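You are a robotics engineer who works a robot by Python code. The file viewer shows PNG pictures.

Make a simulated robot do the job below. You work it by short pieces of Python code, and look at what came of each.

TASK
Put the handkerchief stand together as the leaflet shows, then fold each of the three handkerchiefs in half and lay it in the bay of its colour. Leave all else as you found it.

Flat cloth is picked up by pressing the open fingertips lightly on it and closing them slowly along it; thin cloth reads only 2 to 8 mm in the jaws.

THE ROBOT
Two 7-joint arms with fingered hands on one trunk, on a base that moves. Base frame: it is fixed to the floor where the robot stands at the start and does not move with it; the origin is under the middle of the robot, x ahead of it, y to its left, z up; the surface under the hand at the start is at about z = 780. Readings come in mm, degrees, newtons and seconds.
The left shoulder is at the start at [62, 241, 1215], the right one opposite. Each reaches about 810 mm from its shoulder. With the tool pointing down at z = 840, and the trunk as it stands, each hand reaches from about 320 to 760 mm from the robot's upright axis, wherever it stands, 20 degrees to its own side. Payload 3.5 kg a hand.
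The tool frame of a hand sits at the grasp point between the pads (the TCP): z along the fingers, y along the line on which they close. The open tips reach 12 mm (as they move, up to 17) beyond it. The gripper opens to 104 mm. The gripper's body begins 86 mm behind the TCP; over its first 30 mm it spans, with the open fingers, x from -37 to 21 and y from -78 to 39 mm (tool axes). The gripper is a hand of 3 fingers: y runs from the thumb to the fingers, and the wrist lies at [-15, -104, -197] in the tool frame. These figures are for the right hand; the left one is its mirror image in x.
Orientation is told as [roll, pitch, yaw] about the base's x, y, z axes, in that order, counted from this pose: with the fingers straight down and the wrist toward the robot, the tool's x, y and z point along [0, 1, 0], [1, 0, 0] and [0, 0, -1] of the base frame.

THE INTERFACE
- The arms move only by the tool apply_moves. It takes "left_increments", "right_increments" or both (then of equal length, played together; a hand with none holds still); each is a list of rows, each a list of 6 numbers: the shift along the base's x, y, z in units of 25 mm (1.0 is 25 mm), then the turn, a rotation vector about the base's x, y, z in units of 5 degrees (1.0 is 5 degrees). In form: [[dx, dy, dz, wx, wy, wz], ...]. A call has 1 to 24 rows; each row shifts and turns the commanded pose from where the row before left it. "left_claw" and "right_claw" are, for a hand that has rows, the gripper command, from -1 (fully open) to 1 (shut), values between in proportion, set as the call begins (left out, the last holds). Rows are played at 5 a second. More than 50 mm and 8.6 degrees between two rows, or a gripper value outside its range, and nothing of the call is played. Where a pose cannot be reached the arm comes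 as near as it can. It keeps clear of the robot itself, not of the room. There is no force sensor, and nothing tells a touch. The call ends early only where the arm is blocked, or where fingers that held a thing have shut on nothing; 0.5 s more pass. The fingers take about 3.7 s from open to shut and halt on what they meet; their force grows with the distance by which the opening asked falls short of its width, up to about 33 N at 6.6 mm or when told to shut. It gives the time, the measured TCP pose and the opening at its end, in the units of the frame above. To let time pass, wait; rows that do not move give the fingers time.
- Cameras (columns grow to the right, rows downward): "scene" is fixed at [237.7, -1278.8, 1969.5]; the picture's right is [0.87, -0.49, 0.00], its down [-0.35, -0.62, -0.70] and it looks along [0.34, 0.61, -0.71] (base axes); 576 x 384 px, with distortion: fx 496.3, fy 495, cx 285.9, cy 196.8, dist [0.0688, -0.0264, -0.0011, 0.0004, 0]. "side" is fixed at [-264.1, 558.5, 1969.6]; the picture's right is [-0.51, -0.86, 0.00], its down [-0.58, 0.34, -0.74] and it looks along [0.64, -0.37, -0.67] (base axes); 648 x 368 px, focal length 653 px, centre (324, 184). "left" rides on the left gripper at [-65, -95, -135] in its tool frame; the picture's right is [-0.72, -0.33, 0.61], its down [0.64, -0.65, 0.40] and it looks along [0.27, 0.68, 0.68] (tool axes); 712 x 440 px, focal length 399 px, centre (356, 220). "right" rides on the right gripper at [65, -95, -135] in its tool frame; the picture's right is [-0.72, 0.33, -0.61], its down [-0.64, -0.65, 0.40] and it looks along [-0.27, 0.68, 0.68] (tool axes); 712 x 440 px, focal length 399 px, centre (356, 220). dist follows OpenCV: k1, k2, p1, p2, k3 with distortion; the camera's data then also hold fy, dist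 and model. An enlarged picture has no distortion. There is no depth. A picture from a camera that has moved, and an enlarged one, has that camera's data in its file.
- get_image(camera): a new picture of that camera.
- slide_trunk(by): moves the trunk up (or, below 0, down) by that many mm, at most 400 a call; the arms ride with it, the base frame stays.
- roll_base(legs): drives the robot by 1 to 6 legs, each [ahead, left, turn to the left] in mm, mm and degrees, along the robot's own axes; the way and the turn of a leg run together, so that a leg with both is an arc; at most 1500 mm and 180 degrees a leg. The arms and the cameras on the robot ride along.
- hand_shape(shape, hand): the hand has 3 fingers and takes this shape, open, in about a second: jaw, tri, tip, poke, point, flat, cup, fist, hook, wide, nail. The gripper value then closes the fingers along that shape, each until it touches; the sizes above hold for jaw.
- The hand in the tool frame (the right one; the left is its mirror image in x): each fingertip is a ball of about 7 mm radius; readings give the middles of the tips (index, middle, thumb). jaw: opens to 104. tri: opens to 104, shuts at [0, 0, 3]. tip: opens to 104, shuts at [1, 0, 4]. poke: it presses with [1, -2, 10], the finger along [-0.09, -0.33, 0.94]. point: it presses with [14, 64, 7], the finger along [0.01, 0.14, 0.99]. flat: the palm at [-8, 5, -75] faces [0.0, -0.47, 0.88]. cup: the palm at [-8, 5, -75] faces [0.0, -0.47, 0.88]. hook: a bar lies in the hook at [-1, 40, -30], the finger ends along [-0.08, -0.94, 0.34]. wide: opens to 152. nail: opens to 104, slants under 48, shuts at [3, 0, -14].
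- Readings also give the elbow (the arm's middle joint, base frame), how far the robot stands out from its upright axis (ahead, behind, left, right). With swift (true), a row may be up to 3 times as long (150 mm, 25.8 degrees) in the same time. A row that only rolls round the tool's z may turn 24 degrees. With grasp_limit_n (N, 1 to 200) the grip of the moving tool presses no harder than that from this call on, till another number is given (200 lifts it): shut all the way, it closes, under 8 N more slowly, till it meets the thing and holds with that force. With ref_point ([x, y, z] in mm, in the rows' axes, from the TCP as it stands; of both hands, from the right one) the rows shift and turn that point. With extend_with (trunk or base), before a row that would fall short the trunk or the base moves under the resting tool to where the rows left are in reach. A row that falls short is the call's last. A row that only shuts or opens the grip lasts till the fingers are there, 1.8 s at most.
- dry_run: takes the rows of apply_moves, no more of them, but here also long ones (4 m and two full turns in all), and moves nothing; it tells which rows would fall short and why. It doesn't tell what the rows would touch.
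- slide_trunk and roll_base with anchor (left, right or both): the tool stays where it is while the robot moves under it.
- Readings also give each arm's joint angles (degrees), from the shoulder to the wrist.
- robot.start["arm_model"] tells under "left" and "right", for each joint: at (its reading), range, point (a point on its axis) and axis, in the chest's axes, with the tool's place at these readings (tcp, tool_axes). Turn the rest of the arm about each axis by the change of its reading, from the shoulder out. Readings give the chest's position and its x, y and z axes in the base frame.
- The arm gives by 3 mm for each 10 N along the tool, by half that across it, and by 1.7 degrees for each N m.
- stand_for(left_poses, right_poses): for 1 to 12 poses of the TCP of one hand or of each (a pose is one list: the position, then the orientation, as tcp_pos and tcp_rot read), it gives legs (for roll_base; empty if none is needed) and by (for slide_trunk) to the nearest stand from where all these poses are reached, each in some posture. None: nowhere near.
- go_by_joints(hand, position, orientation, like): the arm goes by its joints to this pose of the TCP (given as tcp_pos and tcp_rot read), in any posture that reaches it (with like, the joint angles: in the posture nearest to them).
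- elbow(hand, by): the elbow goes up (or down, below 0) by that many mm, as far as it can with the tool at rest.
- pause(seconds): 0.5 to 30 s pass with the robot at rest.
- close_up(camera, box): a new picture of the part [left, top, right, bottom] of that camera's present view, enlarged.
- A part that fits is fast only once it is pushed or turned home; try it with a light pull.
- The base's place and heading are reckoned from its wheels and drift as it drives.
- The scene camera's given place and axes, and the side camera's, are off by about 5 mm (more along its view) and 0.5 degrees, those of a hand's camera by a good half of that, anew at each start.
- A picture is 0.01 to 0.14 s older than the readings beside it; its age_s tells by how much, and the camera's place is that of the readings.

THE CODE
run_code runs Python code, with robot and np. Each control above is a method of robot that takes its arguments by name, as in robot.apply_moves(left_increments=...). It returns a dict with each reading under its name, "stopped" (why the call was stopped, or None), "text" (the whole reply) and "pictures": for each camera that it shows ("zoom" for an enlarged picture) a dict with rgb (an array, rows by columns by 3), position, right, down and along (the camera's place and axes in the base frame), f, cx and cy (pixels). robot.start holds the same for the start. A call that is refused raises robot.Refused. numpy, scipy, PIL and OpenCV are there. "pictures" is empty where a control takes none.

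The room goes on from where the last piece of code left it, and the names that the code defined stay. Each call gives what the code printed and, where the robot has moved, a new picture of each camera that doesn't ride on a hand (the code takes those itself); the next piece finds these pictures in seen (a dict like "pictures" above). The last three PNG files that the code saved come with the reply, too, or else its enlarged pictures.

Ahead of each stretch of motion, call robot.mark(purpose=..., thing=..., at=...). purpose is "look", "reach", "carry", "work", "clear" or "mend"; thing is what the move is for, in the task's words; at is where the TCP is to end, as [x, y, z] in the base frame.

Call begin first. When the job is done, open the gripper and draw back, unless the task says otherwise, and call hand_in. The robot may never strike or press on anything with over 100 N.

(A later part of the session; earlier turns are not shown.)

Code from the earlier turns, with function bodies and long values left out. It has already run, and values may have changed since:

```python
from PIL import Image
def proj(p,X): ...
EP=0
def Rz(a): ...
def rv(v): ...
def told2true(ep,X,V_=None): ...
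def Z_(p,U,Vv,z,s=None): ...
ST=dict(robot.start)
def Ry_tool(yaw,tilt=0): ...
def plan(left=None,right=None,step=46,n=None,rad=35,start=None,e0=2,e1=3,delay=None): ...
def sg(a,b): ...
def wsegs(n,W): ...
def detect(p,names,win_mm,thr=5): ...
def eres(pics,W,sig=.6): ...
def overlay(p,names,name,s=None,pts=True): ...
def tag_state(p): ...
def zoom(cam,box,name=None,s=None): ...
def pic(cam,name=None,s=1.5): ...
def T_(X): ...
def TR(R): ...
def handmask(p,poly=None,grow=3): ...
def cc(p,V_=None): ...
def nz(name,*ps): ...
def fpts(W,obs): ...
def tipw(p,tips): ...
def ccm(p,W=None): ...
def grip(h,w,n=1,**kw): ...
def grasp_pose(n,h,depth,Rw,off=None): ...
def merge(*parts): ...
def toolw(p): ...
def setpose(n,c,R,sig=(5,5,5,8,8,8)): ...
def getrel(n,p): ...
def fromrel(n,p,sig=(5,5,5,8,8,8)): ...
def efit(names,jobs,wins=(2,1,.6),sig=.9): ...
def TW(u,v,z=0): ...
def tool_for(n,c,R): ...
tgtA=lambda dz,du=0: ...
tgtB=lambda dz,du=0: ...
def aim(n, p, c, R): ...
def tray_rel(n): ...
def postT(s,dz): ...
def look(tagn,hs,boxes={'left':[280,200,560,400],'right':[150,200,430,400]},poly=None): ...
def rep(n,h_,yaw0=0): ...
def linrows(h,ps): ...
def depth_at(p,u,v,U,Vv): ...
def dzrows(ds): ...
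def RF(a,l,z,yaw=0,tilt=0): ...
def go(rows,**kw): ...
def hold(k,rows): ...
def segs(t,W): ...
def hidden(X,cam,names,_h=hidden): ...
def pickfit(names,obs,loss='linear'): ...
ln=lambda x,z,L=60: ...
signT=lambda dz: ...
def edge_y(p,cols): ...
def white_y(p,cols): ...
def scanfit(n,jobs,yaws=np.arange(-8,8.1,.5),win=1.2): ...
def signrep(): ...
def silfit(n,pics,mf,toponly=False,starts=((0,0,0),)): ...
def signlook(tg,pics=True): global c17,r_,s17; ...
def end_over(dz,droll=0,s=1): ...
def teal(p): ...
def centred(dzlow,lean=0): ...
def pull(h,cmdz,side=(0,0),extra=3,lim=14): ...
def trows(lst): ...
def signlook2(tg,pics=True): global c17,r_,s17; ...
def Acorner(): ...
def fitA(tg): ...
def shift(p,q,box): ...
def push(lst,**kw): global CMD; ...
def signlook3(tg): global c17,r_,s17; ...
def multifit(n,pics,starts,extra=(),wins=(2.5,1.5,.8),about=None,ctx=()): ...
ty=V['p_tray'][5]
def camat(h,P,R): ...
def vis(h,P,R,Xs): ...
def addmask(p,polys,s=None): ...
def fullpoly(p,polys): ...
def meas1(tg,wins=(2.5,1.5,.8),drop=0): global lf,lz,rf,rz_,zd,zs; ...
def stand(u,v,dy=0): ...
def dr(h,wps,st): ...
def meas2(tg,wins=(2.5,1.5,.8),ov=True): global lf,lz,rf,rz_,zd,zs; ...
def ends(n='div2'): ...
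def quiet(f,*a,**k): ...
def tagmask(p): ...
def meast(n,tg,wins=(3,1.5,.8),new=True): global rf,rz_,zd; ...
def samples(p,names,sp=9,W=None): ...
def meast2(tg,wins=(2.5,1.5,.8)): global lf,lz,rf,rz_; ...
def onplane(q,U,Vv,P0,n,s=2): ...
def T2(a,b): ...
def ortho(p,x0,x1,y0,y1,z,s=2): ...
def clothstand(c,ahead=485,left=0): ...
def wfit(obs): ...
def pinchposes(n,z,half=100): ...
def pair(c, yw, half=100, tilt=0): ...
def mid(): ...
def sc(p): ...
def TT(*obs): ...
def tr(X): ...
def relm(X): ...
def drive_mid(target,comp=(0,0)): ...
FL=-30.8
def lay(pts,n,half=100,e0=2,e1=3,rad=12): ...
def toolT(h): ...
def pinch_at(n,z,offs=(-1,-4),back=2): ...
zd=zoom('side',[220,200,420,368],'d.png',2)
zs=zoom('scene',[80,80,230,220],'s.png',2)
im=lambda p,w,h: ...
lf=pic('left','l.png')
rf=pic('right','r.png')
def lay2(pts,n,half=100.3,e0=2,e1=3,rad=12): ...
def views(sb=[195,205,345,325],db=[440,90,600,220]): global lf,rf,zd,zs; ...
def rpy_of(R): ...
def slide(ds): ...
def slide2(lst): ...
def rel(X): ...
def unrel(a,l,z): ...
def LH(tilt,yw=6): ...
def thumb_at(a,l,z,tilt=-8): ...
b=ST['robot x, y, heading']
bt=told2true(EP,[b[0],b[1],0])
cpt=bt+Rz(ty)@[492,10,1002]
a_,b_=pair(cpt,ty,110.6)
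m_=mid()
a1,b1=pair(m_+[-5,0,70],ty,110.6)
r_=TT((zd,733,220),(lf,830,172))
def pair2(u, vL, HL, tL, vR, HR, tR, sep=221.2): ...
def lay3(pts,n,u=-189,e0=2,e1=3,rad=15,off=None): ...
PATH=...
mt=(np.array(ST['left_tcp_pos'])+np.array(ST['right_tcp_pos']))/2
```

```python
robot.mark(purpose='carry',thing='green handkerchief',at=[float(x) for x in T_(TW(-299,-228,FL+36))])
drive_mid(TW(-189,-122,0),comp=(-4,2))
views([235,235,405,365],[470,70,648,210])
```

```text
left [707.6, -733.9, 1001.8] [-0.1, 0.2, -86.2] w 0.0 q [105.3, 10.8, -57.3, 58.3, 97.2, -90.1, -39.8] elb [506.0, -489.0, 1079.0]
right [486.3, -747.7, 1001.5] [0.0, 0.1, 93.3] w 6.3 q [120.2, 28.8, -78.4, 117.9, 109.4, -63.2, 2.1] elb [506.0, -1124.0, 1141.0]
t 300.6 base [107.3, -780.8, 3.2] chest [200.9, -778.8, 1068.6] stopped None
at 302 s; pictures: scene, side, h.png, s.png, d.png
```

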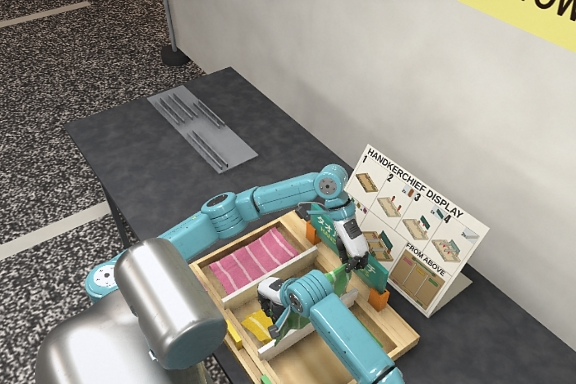

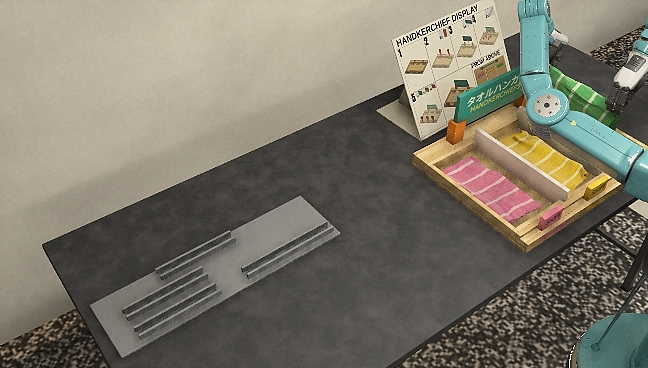

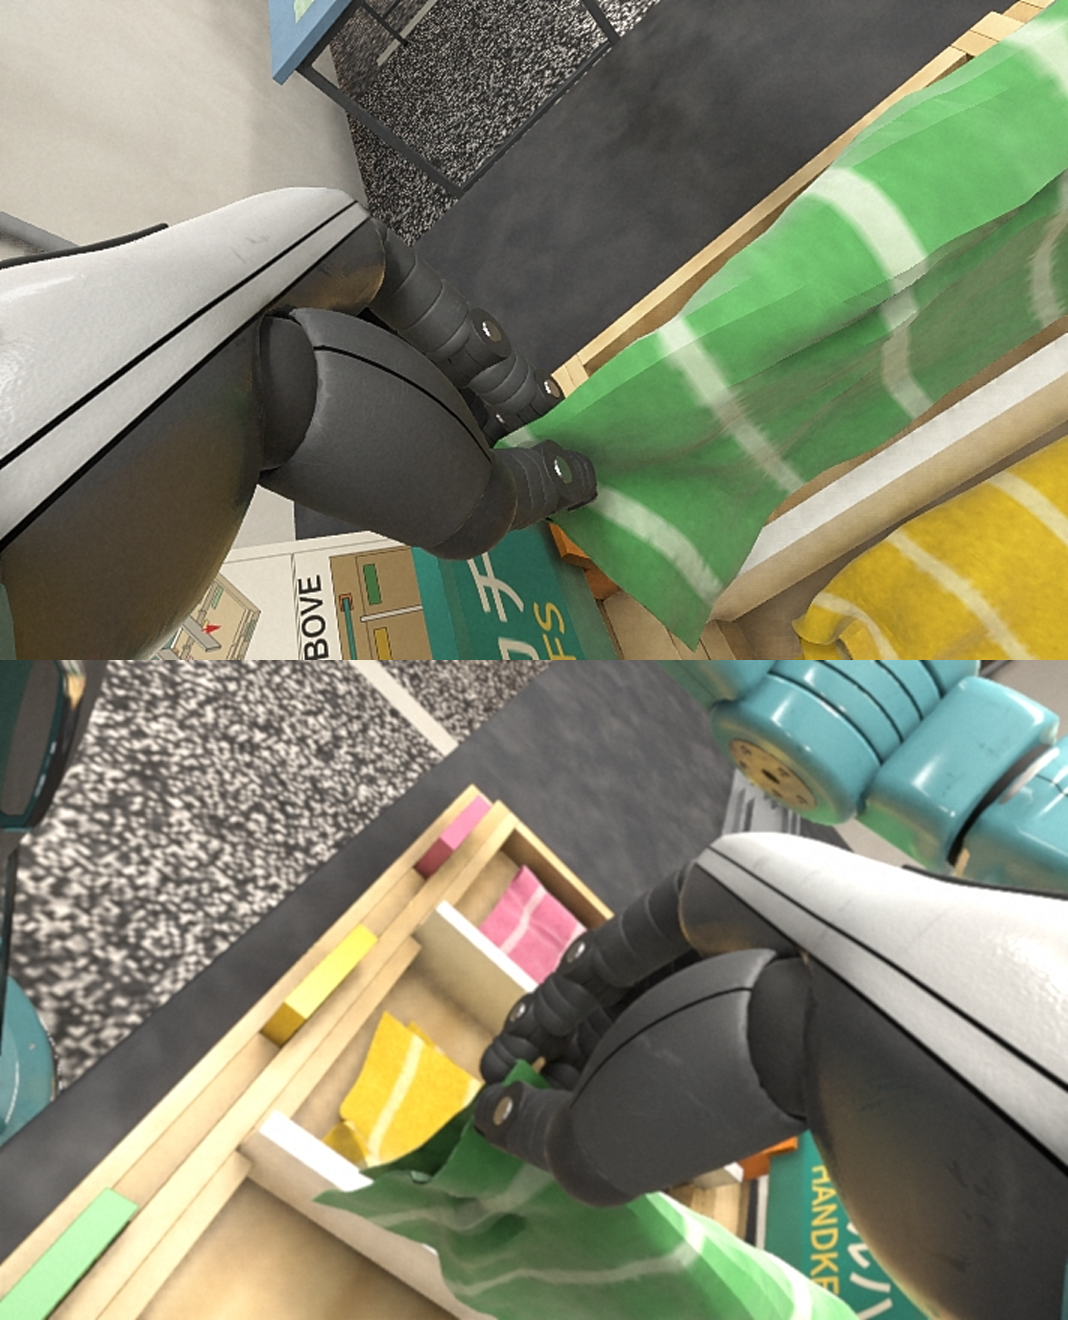

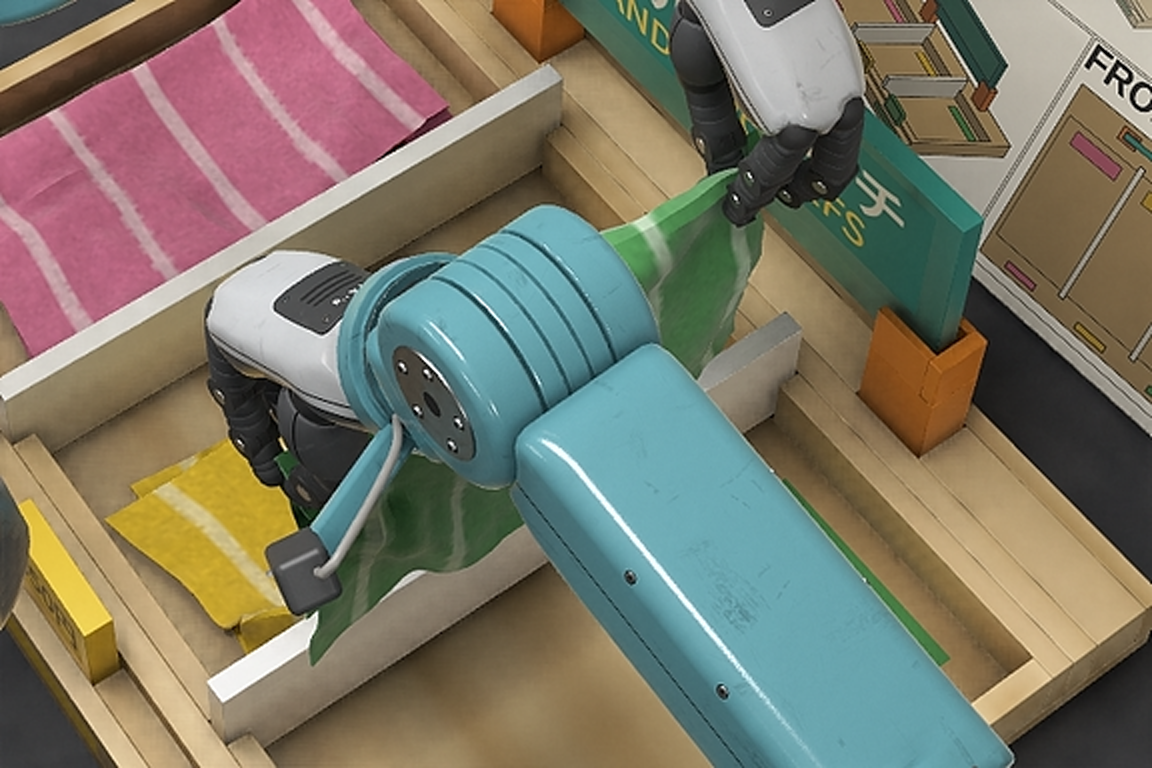

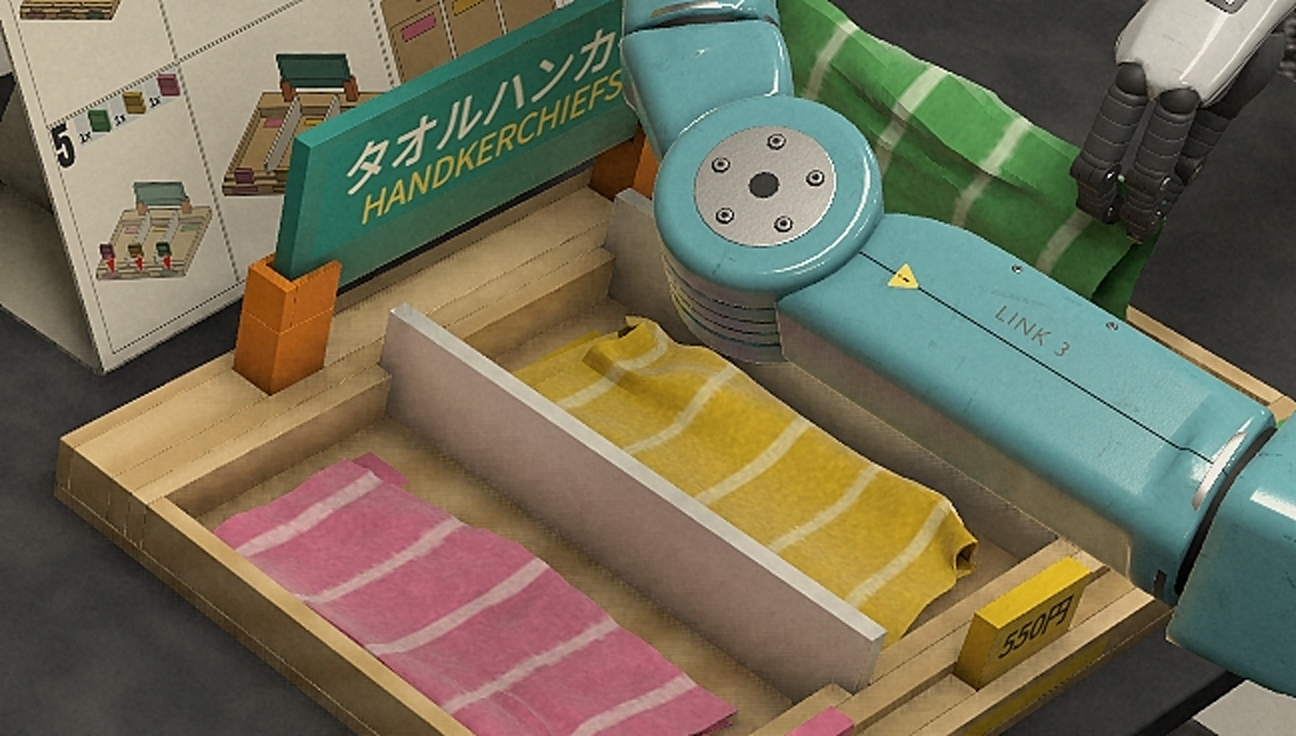

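```python
obs=[(rf,TW(-341.8,-81.9,35),273,1111-660),(rf,TW(-341.8,-93.9,35),259,1129-660),(rf,TW(-341.8,93.9,35),443,902-660),(rf,TW(-341.8,81.9,35),436,910-660),
     (rf,TW(-330.3,259.6,0),514,827-660),(lf,TW(-330.3,-259.6,0),968,57),(lf,TW(-40.5,-259.6,0),586,364)]
for p,X,U,Vv in obs: print((proj(cc(p),[X])[0]*1.5).round(0),U,Vv)
wfit(obs[:6])
for p,X,U,Vv in obs: print((proj(cc(p),[X])[0]*1.5).round(0),U,Vv)
print(tr(toolT('left')[0]),tr(toolT('right')[0]))
```

```text
[273. 458.] 273 451
[255. 479.] 259 469
[442. 242.] 443 242
[434. 253.] 436 250
[513. 168.] 514 167
[958.  53.] 968 57
[579. 364.] 586 364
res [ 1.8 -0.9 -0.3  1.4  0.6 -2.  -0.1 -0.5  0.5 -0.3 -1.4 -2.8] [ 20.93 -19.48   2.73] [0.38 0.83 0.13]
[276. 450.] 273 451
[259. 471.] 259 469
[444. 239.] 443 242
[436. 249.] 436 250
[515. 167.] 514 167
[966.  53.] 968 57
[582. 365.] 586 364
[-80.32 -97.55 180.67] [-302.04  -99.62  180.37]
at 302 s; pictures: none, as the robot has not moved
```

```python
rows=lay3([(-124,190,2,-120,190,3),(-123,140,5,-114,140,10),(-125,117,8,-122,116,14)],10)
go(rows)
views([235,235,405,365],[490,70,648,200])
```

```text
left [710.7, -761.3, 906.7] [0.0, 7.9, -87.9] w 0.0 q [98.8, 5.2, -63.4, 56.3, 89.5, -86.1, -42.2] elb [509.0, -520.0, 1042.0]
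right [489.6, -770.5, 906.0] [0.2, -13.9, 92.4] w 6.3 q [101.8, 44.3, -84.2, 130.4, 94.3, -43.4, -5.0] elb [478.0, -1195.0, 1052.0]
t 304.6 base [107.3, -781.1, 3.2] chest [200.9, -779.0, 1068.7] stopped None
at 305 s; pictures: scene, side, h.png, s.png, d.png
```

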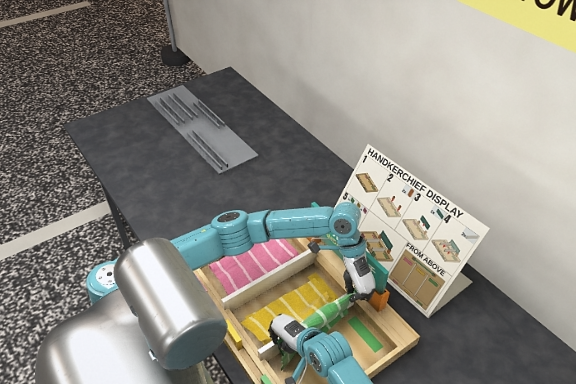

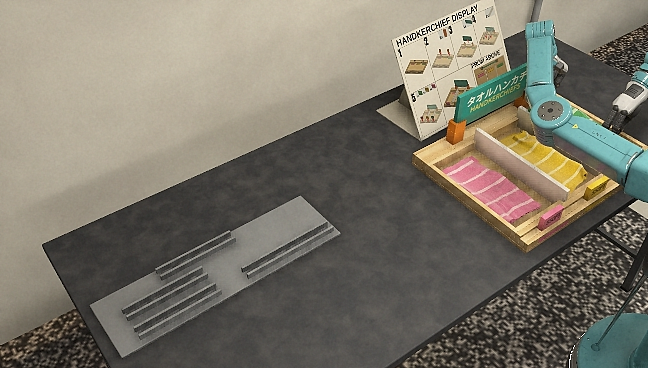

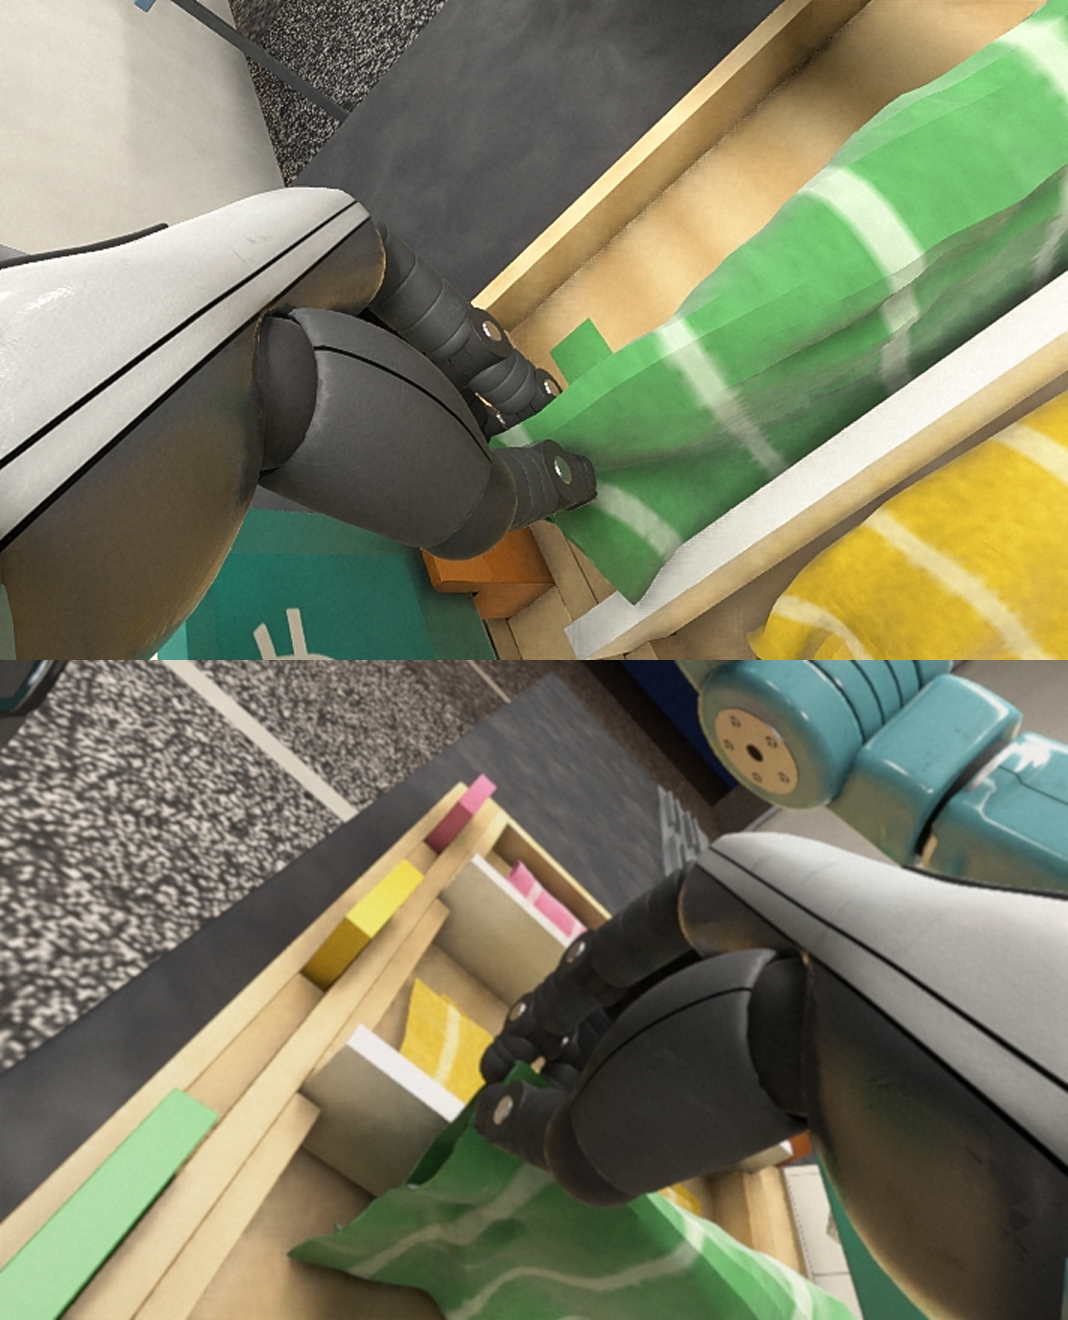

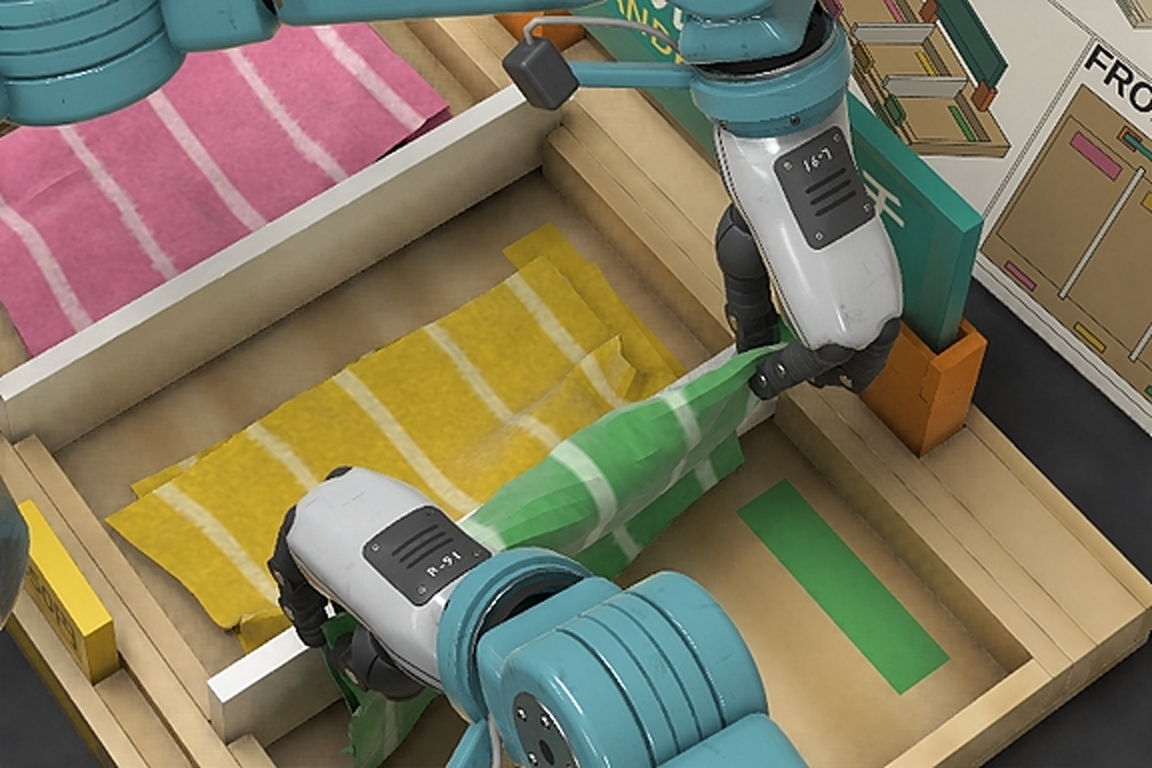

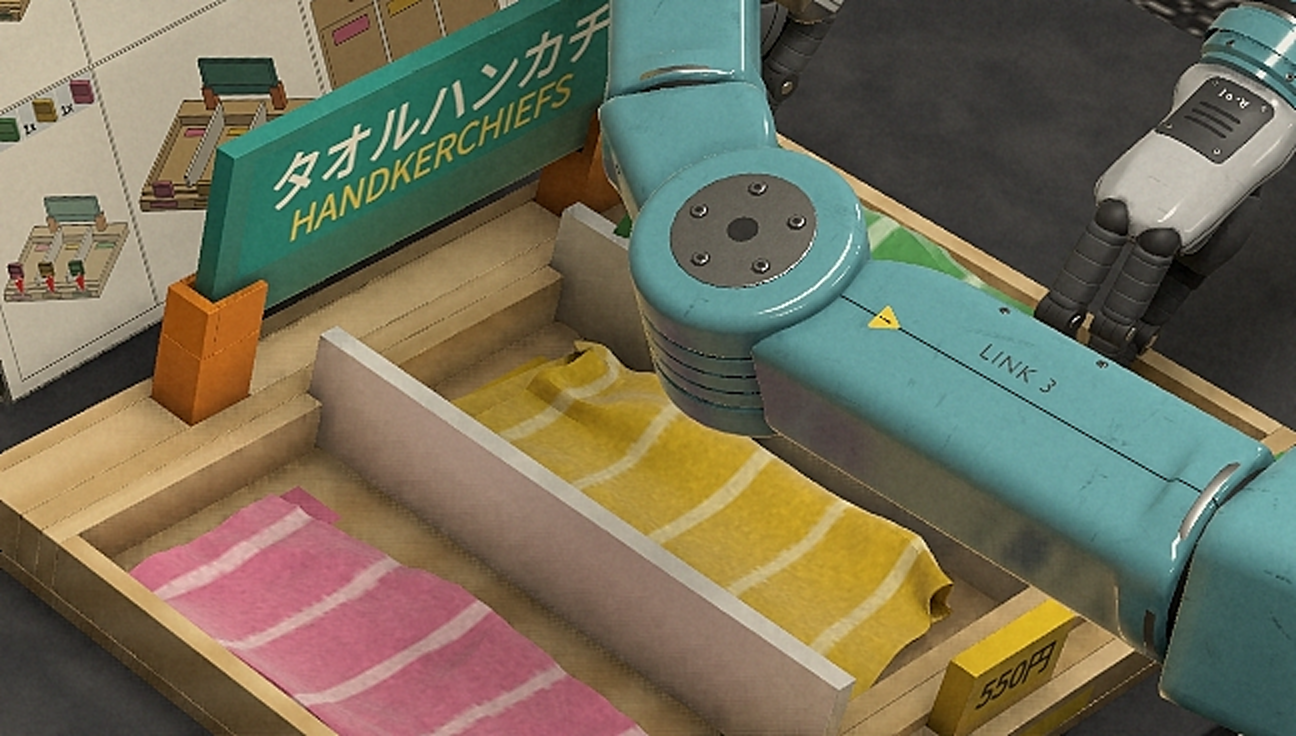

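```python
zf=TW(0,0,FL)[2]
for H in (3,10,20):
    print(H,[ (tr(Z_(p,U,Vv,zf+H))).round(0)[:2] for p,U,Vv in[(zs,745,464),(zs,712,487),(zs,637,558),(rf,288,592),(rf,337,565),(rf,430,632)]])
print(tr(TT((lf,635,603),(zd,617,236))[0]))
z1=zoom('scene',[320,285,370,335]);Image.fromarray(im(z1,1152,768)).save('s.png')
```

```text
3 [array([ -67., -105.]), array([ -87., -106.]), array([-137., -114.]), array([-308., -132.]), array([-296., -113.]), array([-248., -116.])]
10 [array([ -70., -108.]), array([ -90., -109.]), array([-140., -117.]), array([-310., -135.]), array([-298., -117.]), array([-251., -120.])]
20 [array([ -75., -112.]), array([ -94., -113.]), array([-144., -121.]), array([-312., -141.]), array([-301., -123.]), array([-257., -126.])]
[-58.44 -87.82  34.37]
at 305 s; pictures: s.png
```

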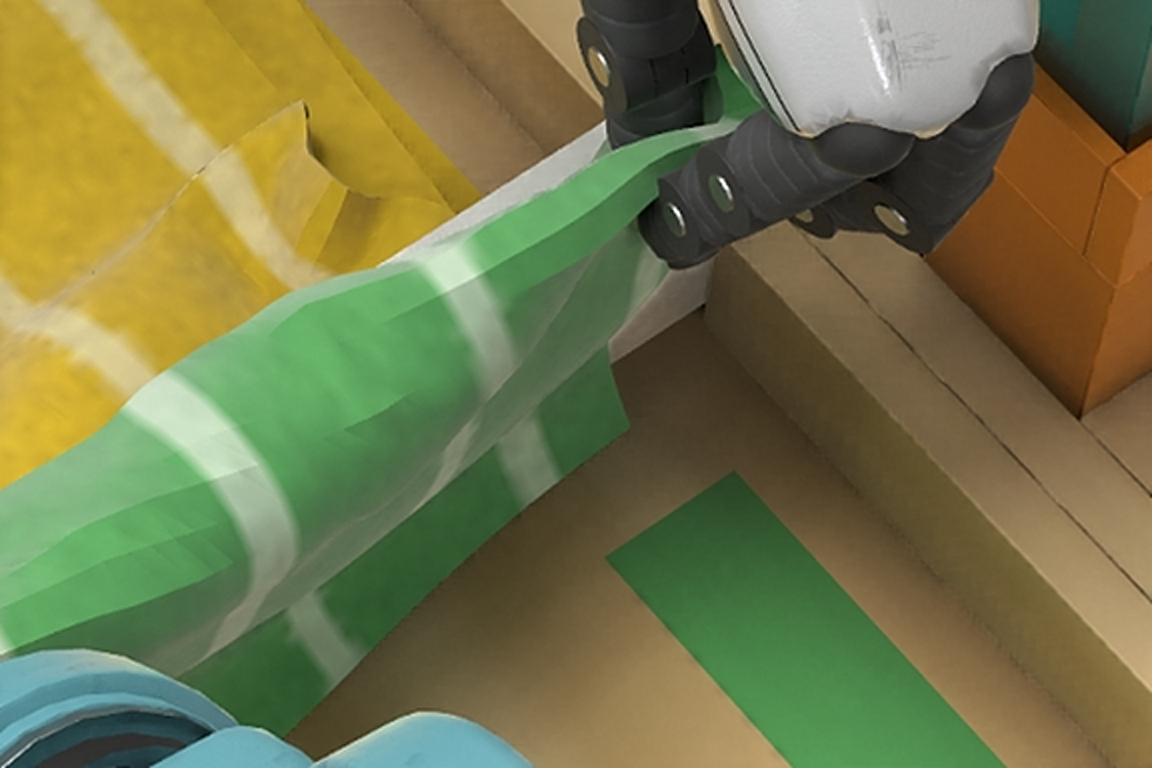

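```python
rows=lay3([(-152,116,12,-166,114,17),(-160,84,15,-200,90,20)],8,u=-190,rad=14)
go(rows)
views([265,255,405,375],[490,70,648,200])
```

```text
left [710.1, -796.0, 875.1] [0.2, 15.1, -76.5] w 0.0 q [100.5, -1.6, -72.3, 52.0, 85.1, -81.5, -28.0] elb [509.0, -558.0, 1047.0]
right [495.4, -847.8, 881.1] [-0.3, -20.0, 103.5] w 6.3 q [87.4, 59.0, -76.0, 125.6, 120.8, -49.8, -48.9] elb [418.0, -1253.0, 1015.0]
t 307.1 base [107.3, -781.2, 3.2] chest [200.8, -779.0, 1068.7] stopped None
at 307 s; pictures: scene, side, h.png, s.png, d.png
```

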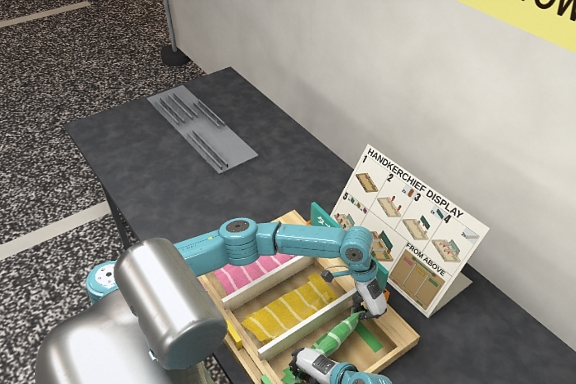

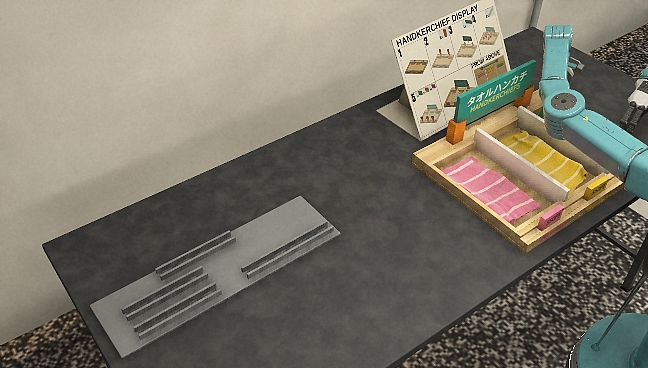

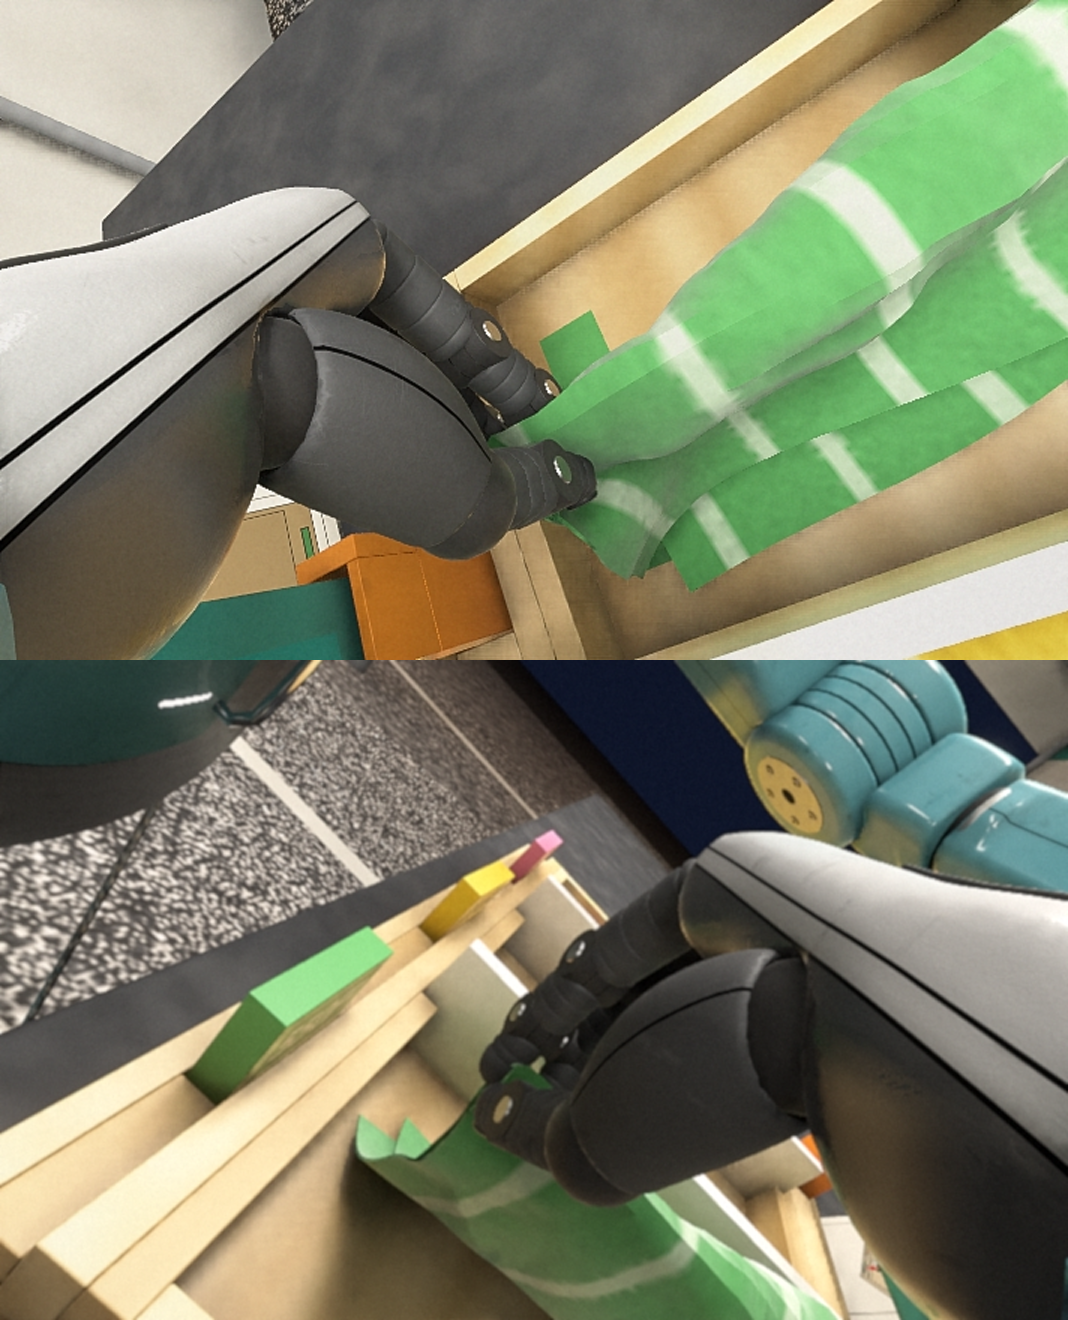

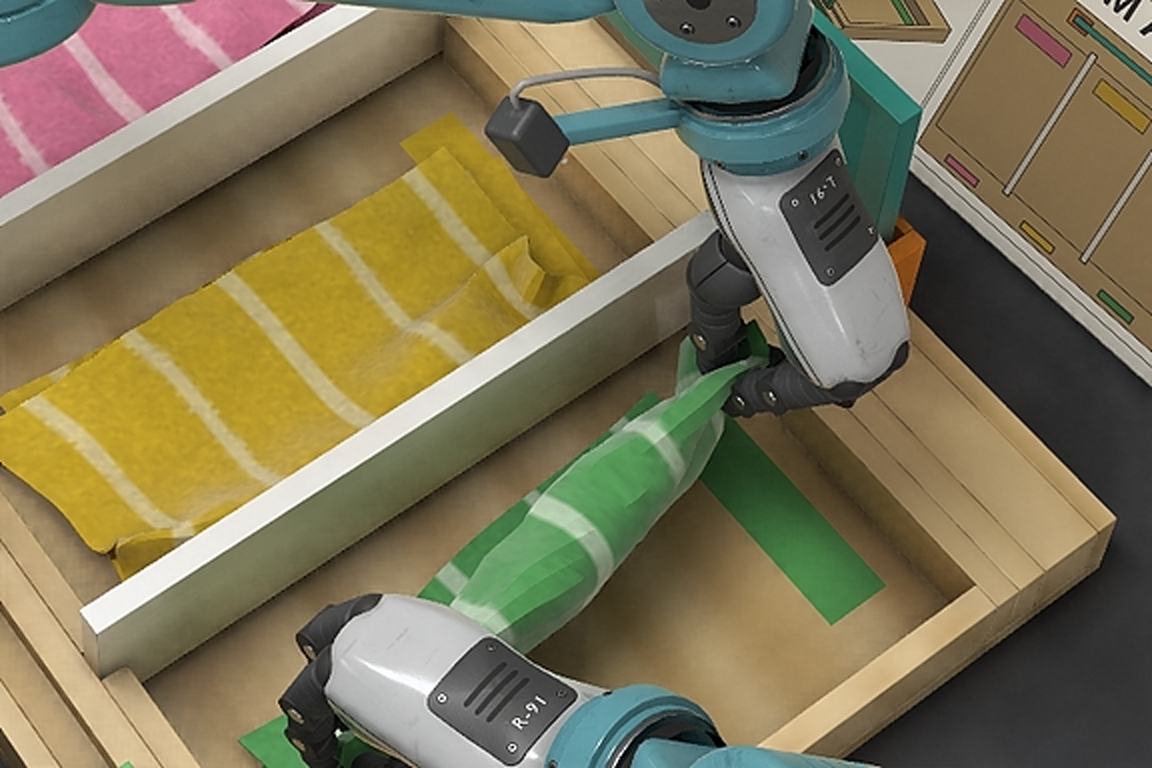

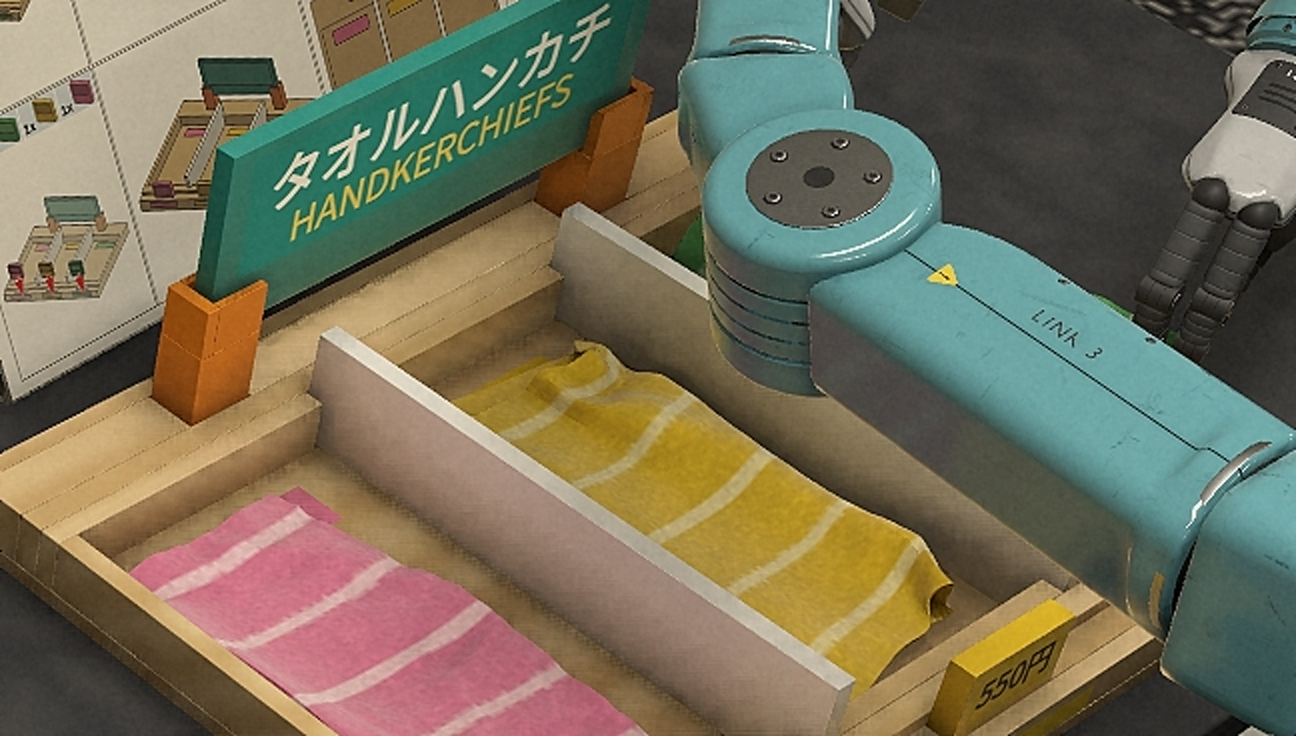

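```python
for H in (4,10,18):
    print(H,'top',[ (tr(Z_(p,U,Vv,zf+H))).round(0)[:2] for p,U,Vv in[(lf,628,580),(lf,655,545),(lf,772,457),(lf,915,400),(lf,1060,342),(rf,407,458)]])
    print(H,'bot',[ (tr(Z_(p,U,Vv,zf+H))).round(0)[:2] for p,U,Vv in[(lf,692,592),(lf,738,562),(lf,868,498),(lf,1013,417),(rf,359,456)]])
r_=TT((lf,628,580),(zs,684,337));print(tr(r_[0]),r_[1])
r_=TT((lf,692,592),(zs,650,394));print(tr(r_[0]),r_[1])
r_=TT((rf,359,456),(zs,237,739));print(tr(r_[0]),r_[1])
print(tr(toolT('left')[0]),tr(toolT('right')[0]))
zl=zoom('left',[370,250,600,410]);Image.fromarray(im(zl,1068,660)).save('s.png')
```

```text
4 top [array([ -54., -120.]), array([ -70., -128.]), array([-125., -140.]), array([-175., -138.]), array([-218., -137.]), array([-306., -134.])]
4 bot [array([ -76., -108.]), array([ -97., -112.]), array([-147., -116.]), array([-196., -122.]), array([-322., -154.])]
10 top [array([ -56., -120.]), array([ -72., -128.]), array([-126., -140.]), array([-175., -138.]), array([-217., -136.]), array([-307., -141.])]
10 bot [array([ -78., -109.]), array([ -98., -112.]), array([-147., -116.]), array([-195., -122.]), array([-322., -160.])]
18 top [array([ -60., -120.]), array([ -75., -128.]), array([-127., -139.]), array([-174., -137.]), array([-215., -135.]), array([-308., -151.])]
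18 bot [array([ -81., -109.]), array([-100., -112.]), array([-147., -116.]), array([-193., -122.]), array([-323., -168.])]
[ -75.22 -119.59   26.57] [1.4, 1.4]
[ -75.48 -108.21  -30.13] [0.5, 0.5]
[-311.47 -131.13  -42.33] [10.0, 10.0]
[ -81.11 -159.69   53.97] [-298.25 -200.05   59.96]
at 307 s; pictures: s.png
```

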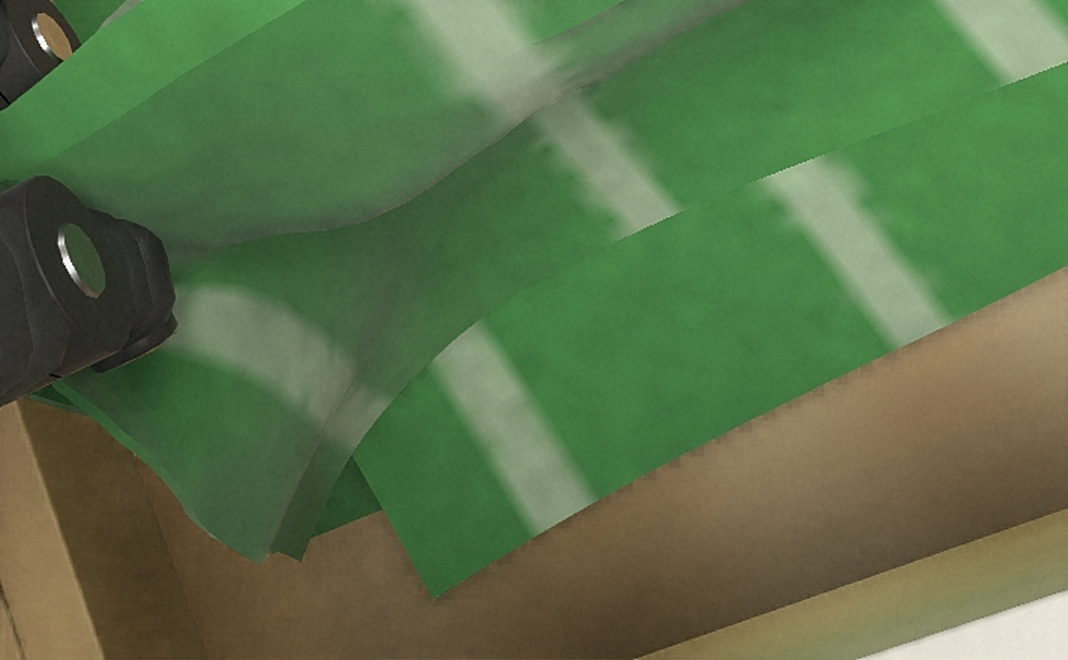

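```python
robot.mark(purpose='mend',thing='green handkerchief',at=[float(x) for x in T_(TW(-299,-152,FL+107))])
rows=lay3([(-158,85,15,-160,117,20),(-154,86,15,-110,122,20),(-154,86,15,-112,110,20),(-157,84,15,-152,107,20)],12,u=-189,rad=8)
go(rows)
views([265,255,405,375],[490,70,648,200])
```

```text
left [712.5, -793.2, 874.3] [-0.2, 14.8, -88.3] w 0.0 q [104.3, -3.5, -79.6, 44.4, 97.3, -80.7, -44.2] elb [509.0, -569.0, 1064.0]
right [491.5, -798.8, 897.1] [0.1, -20.2, 91.6] w 5.9 q [97.7, 54.3, -85.4, 133.1, 100.1, -35.9, -17.1] elb [442.0, -1236.0, 1039.0]
t 309.9 base [107.3, -781.2, 3.2] chest [200.9, -779.0, 1068.5] stopped None
at 311 s; pictures: scene, side, h.png, s.png, d.png
```

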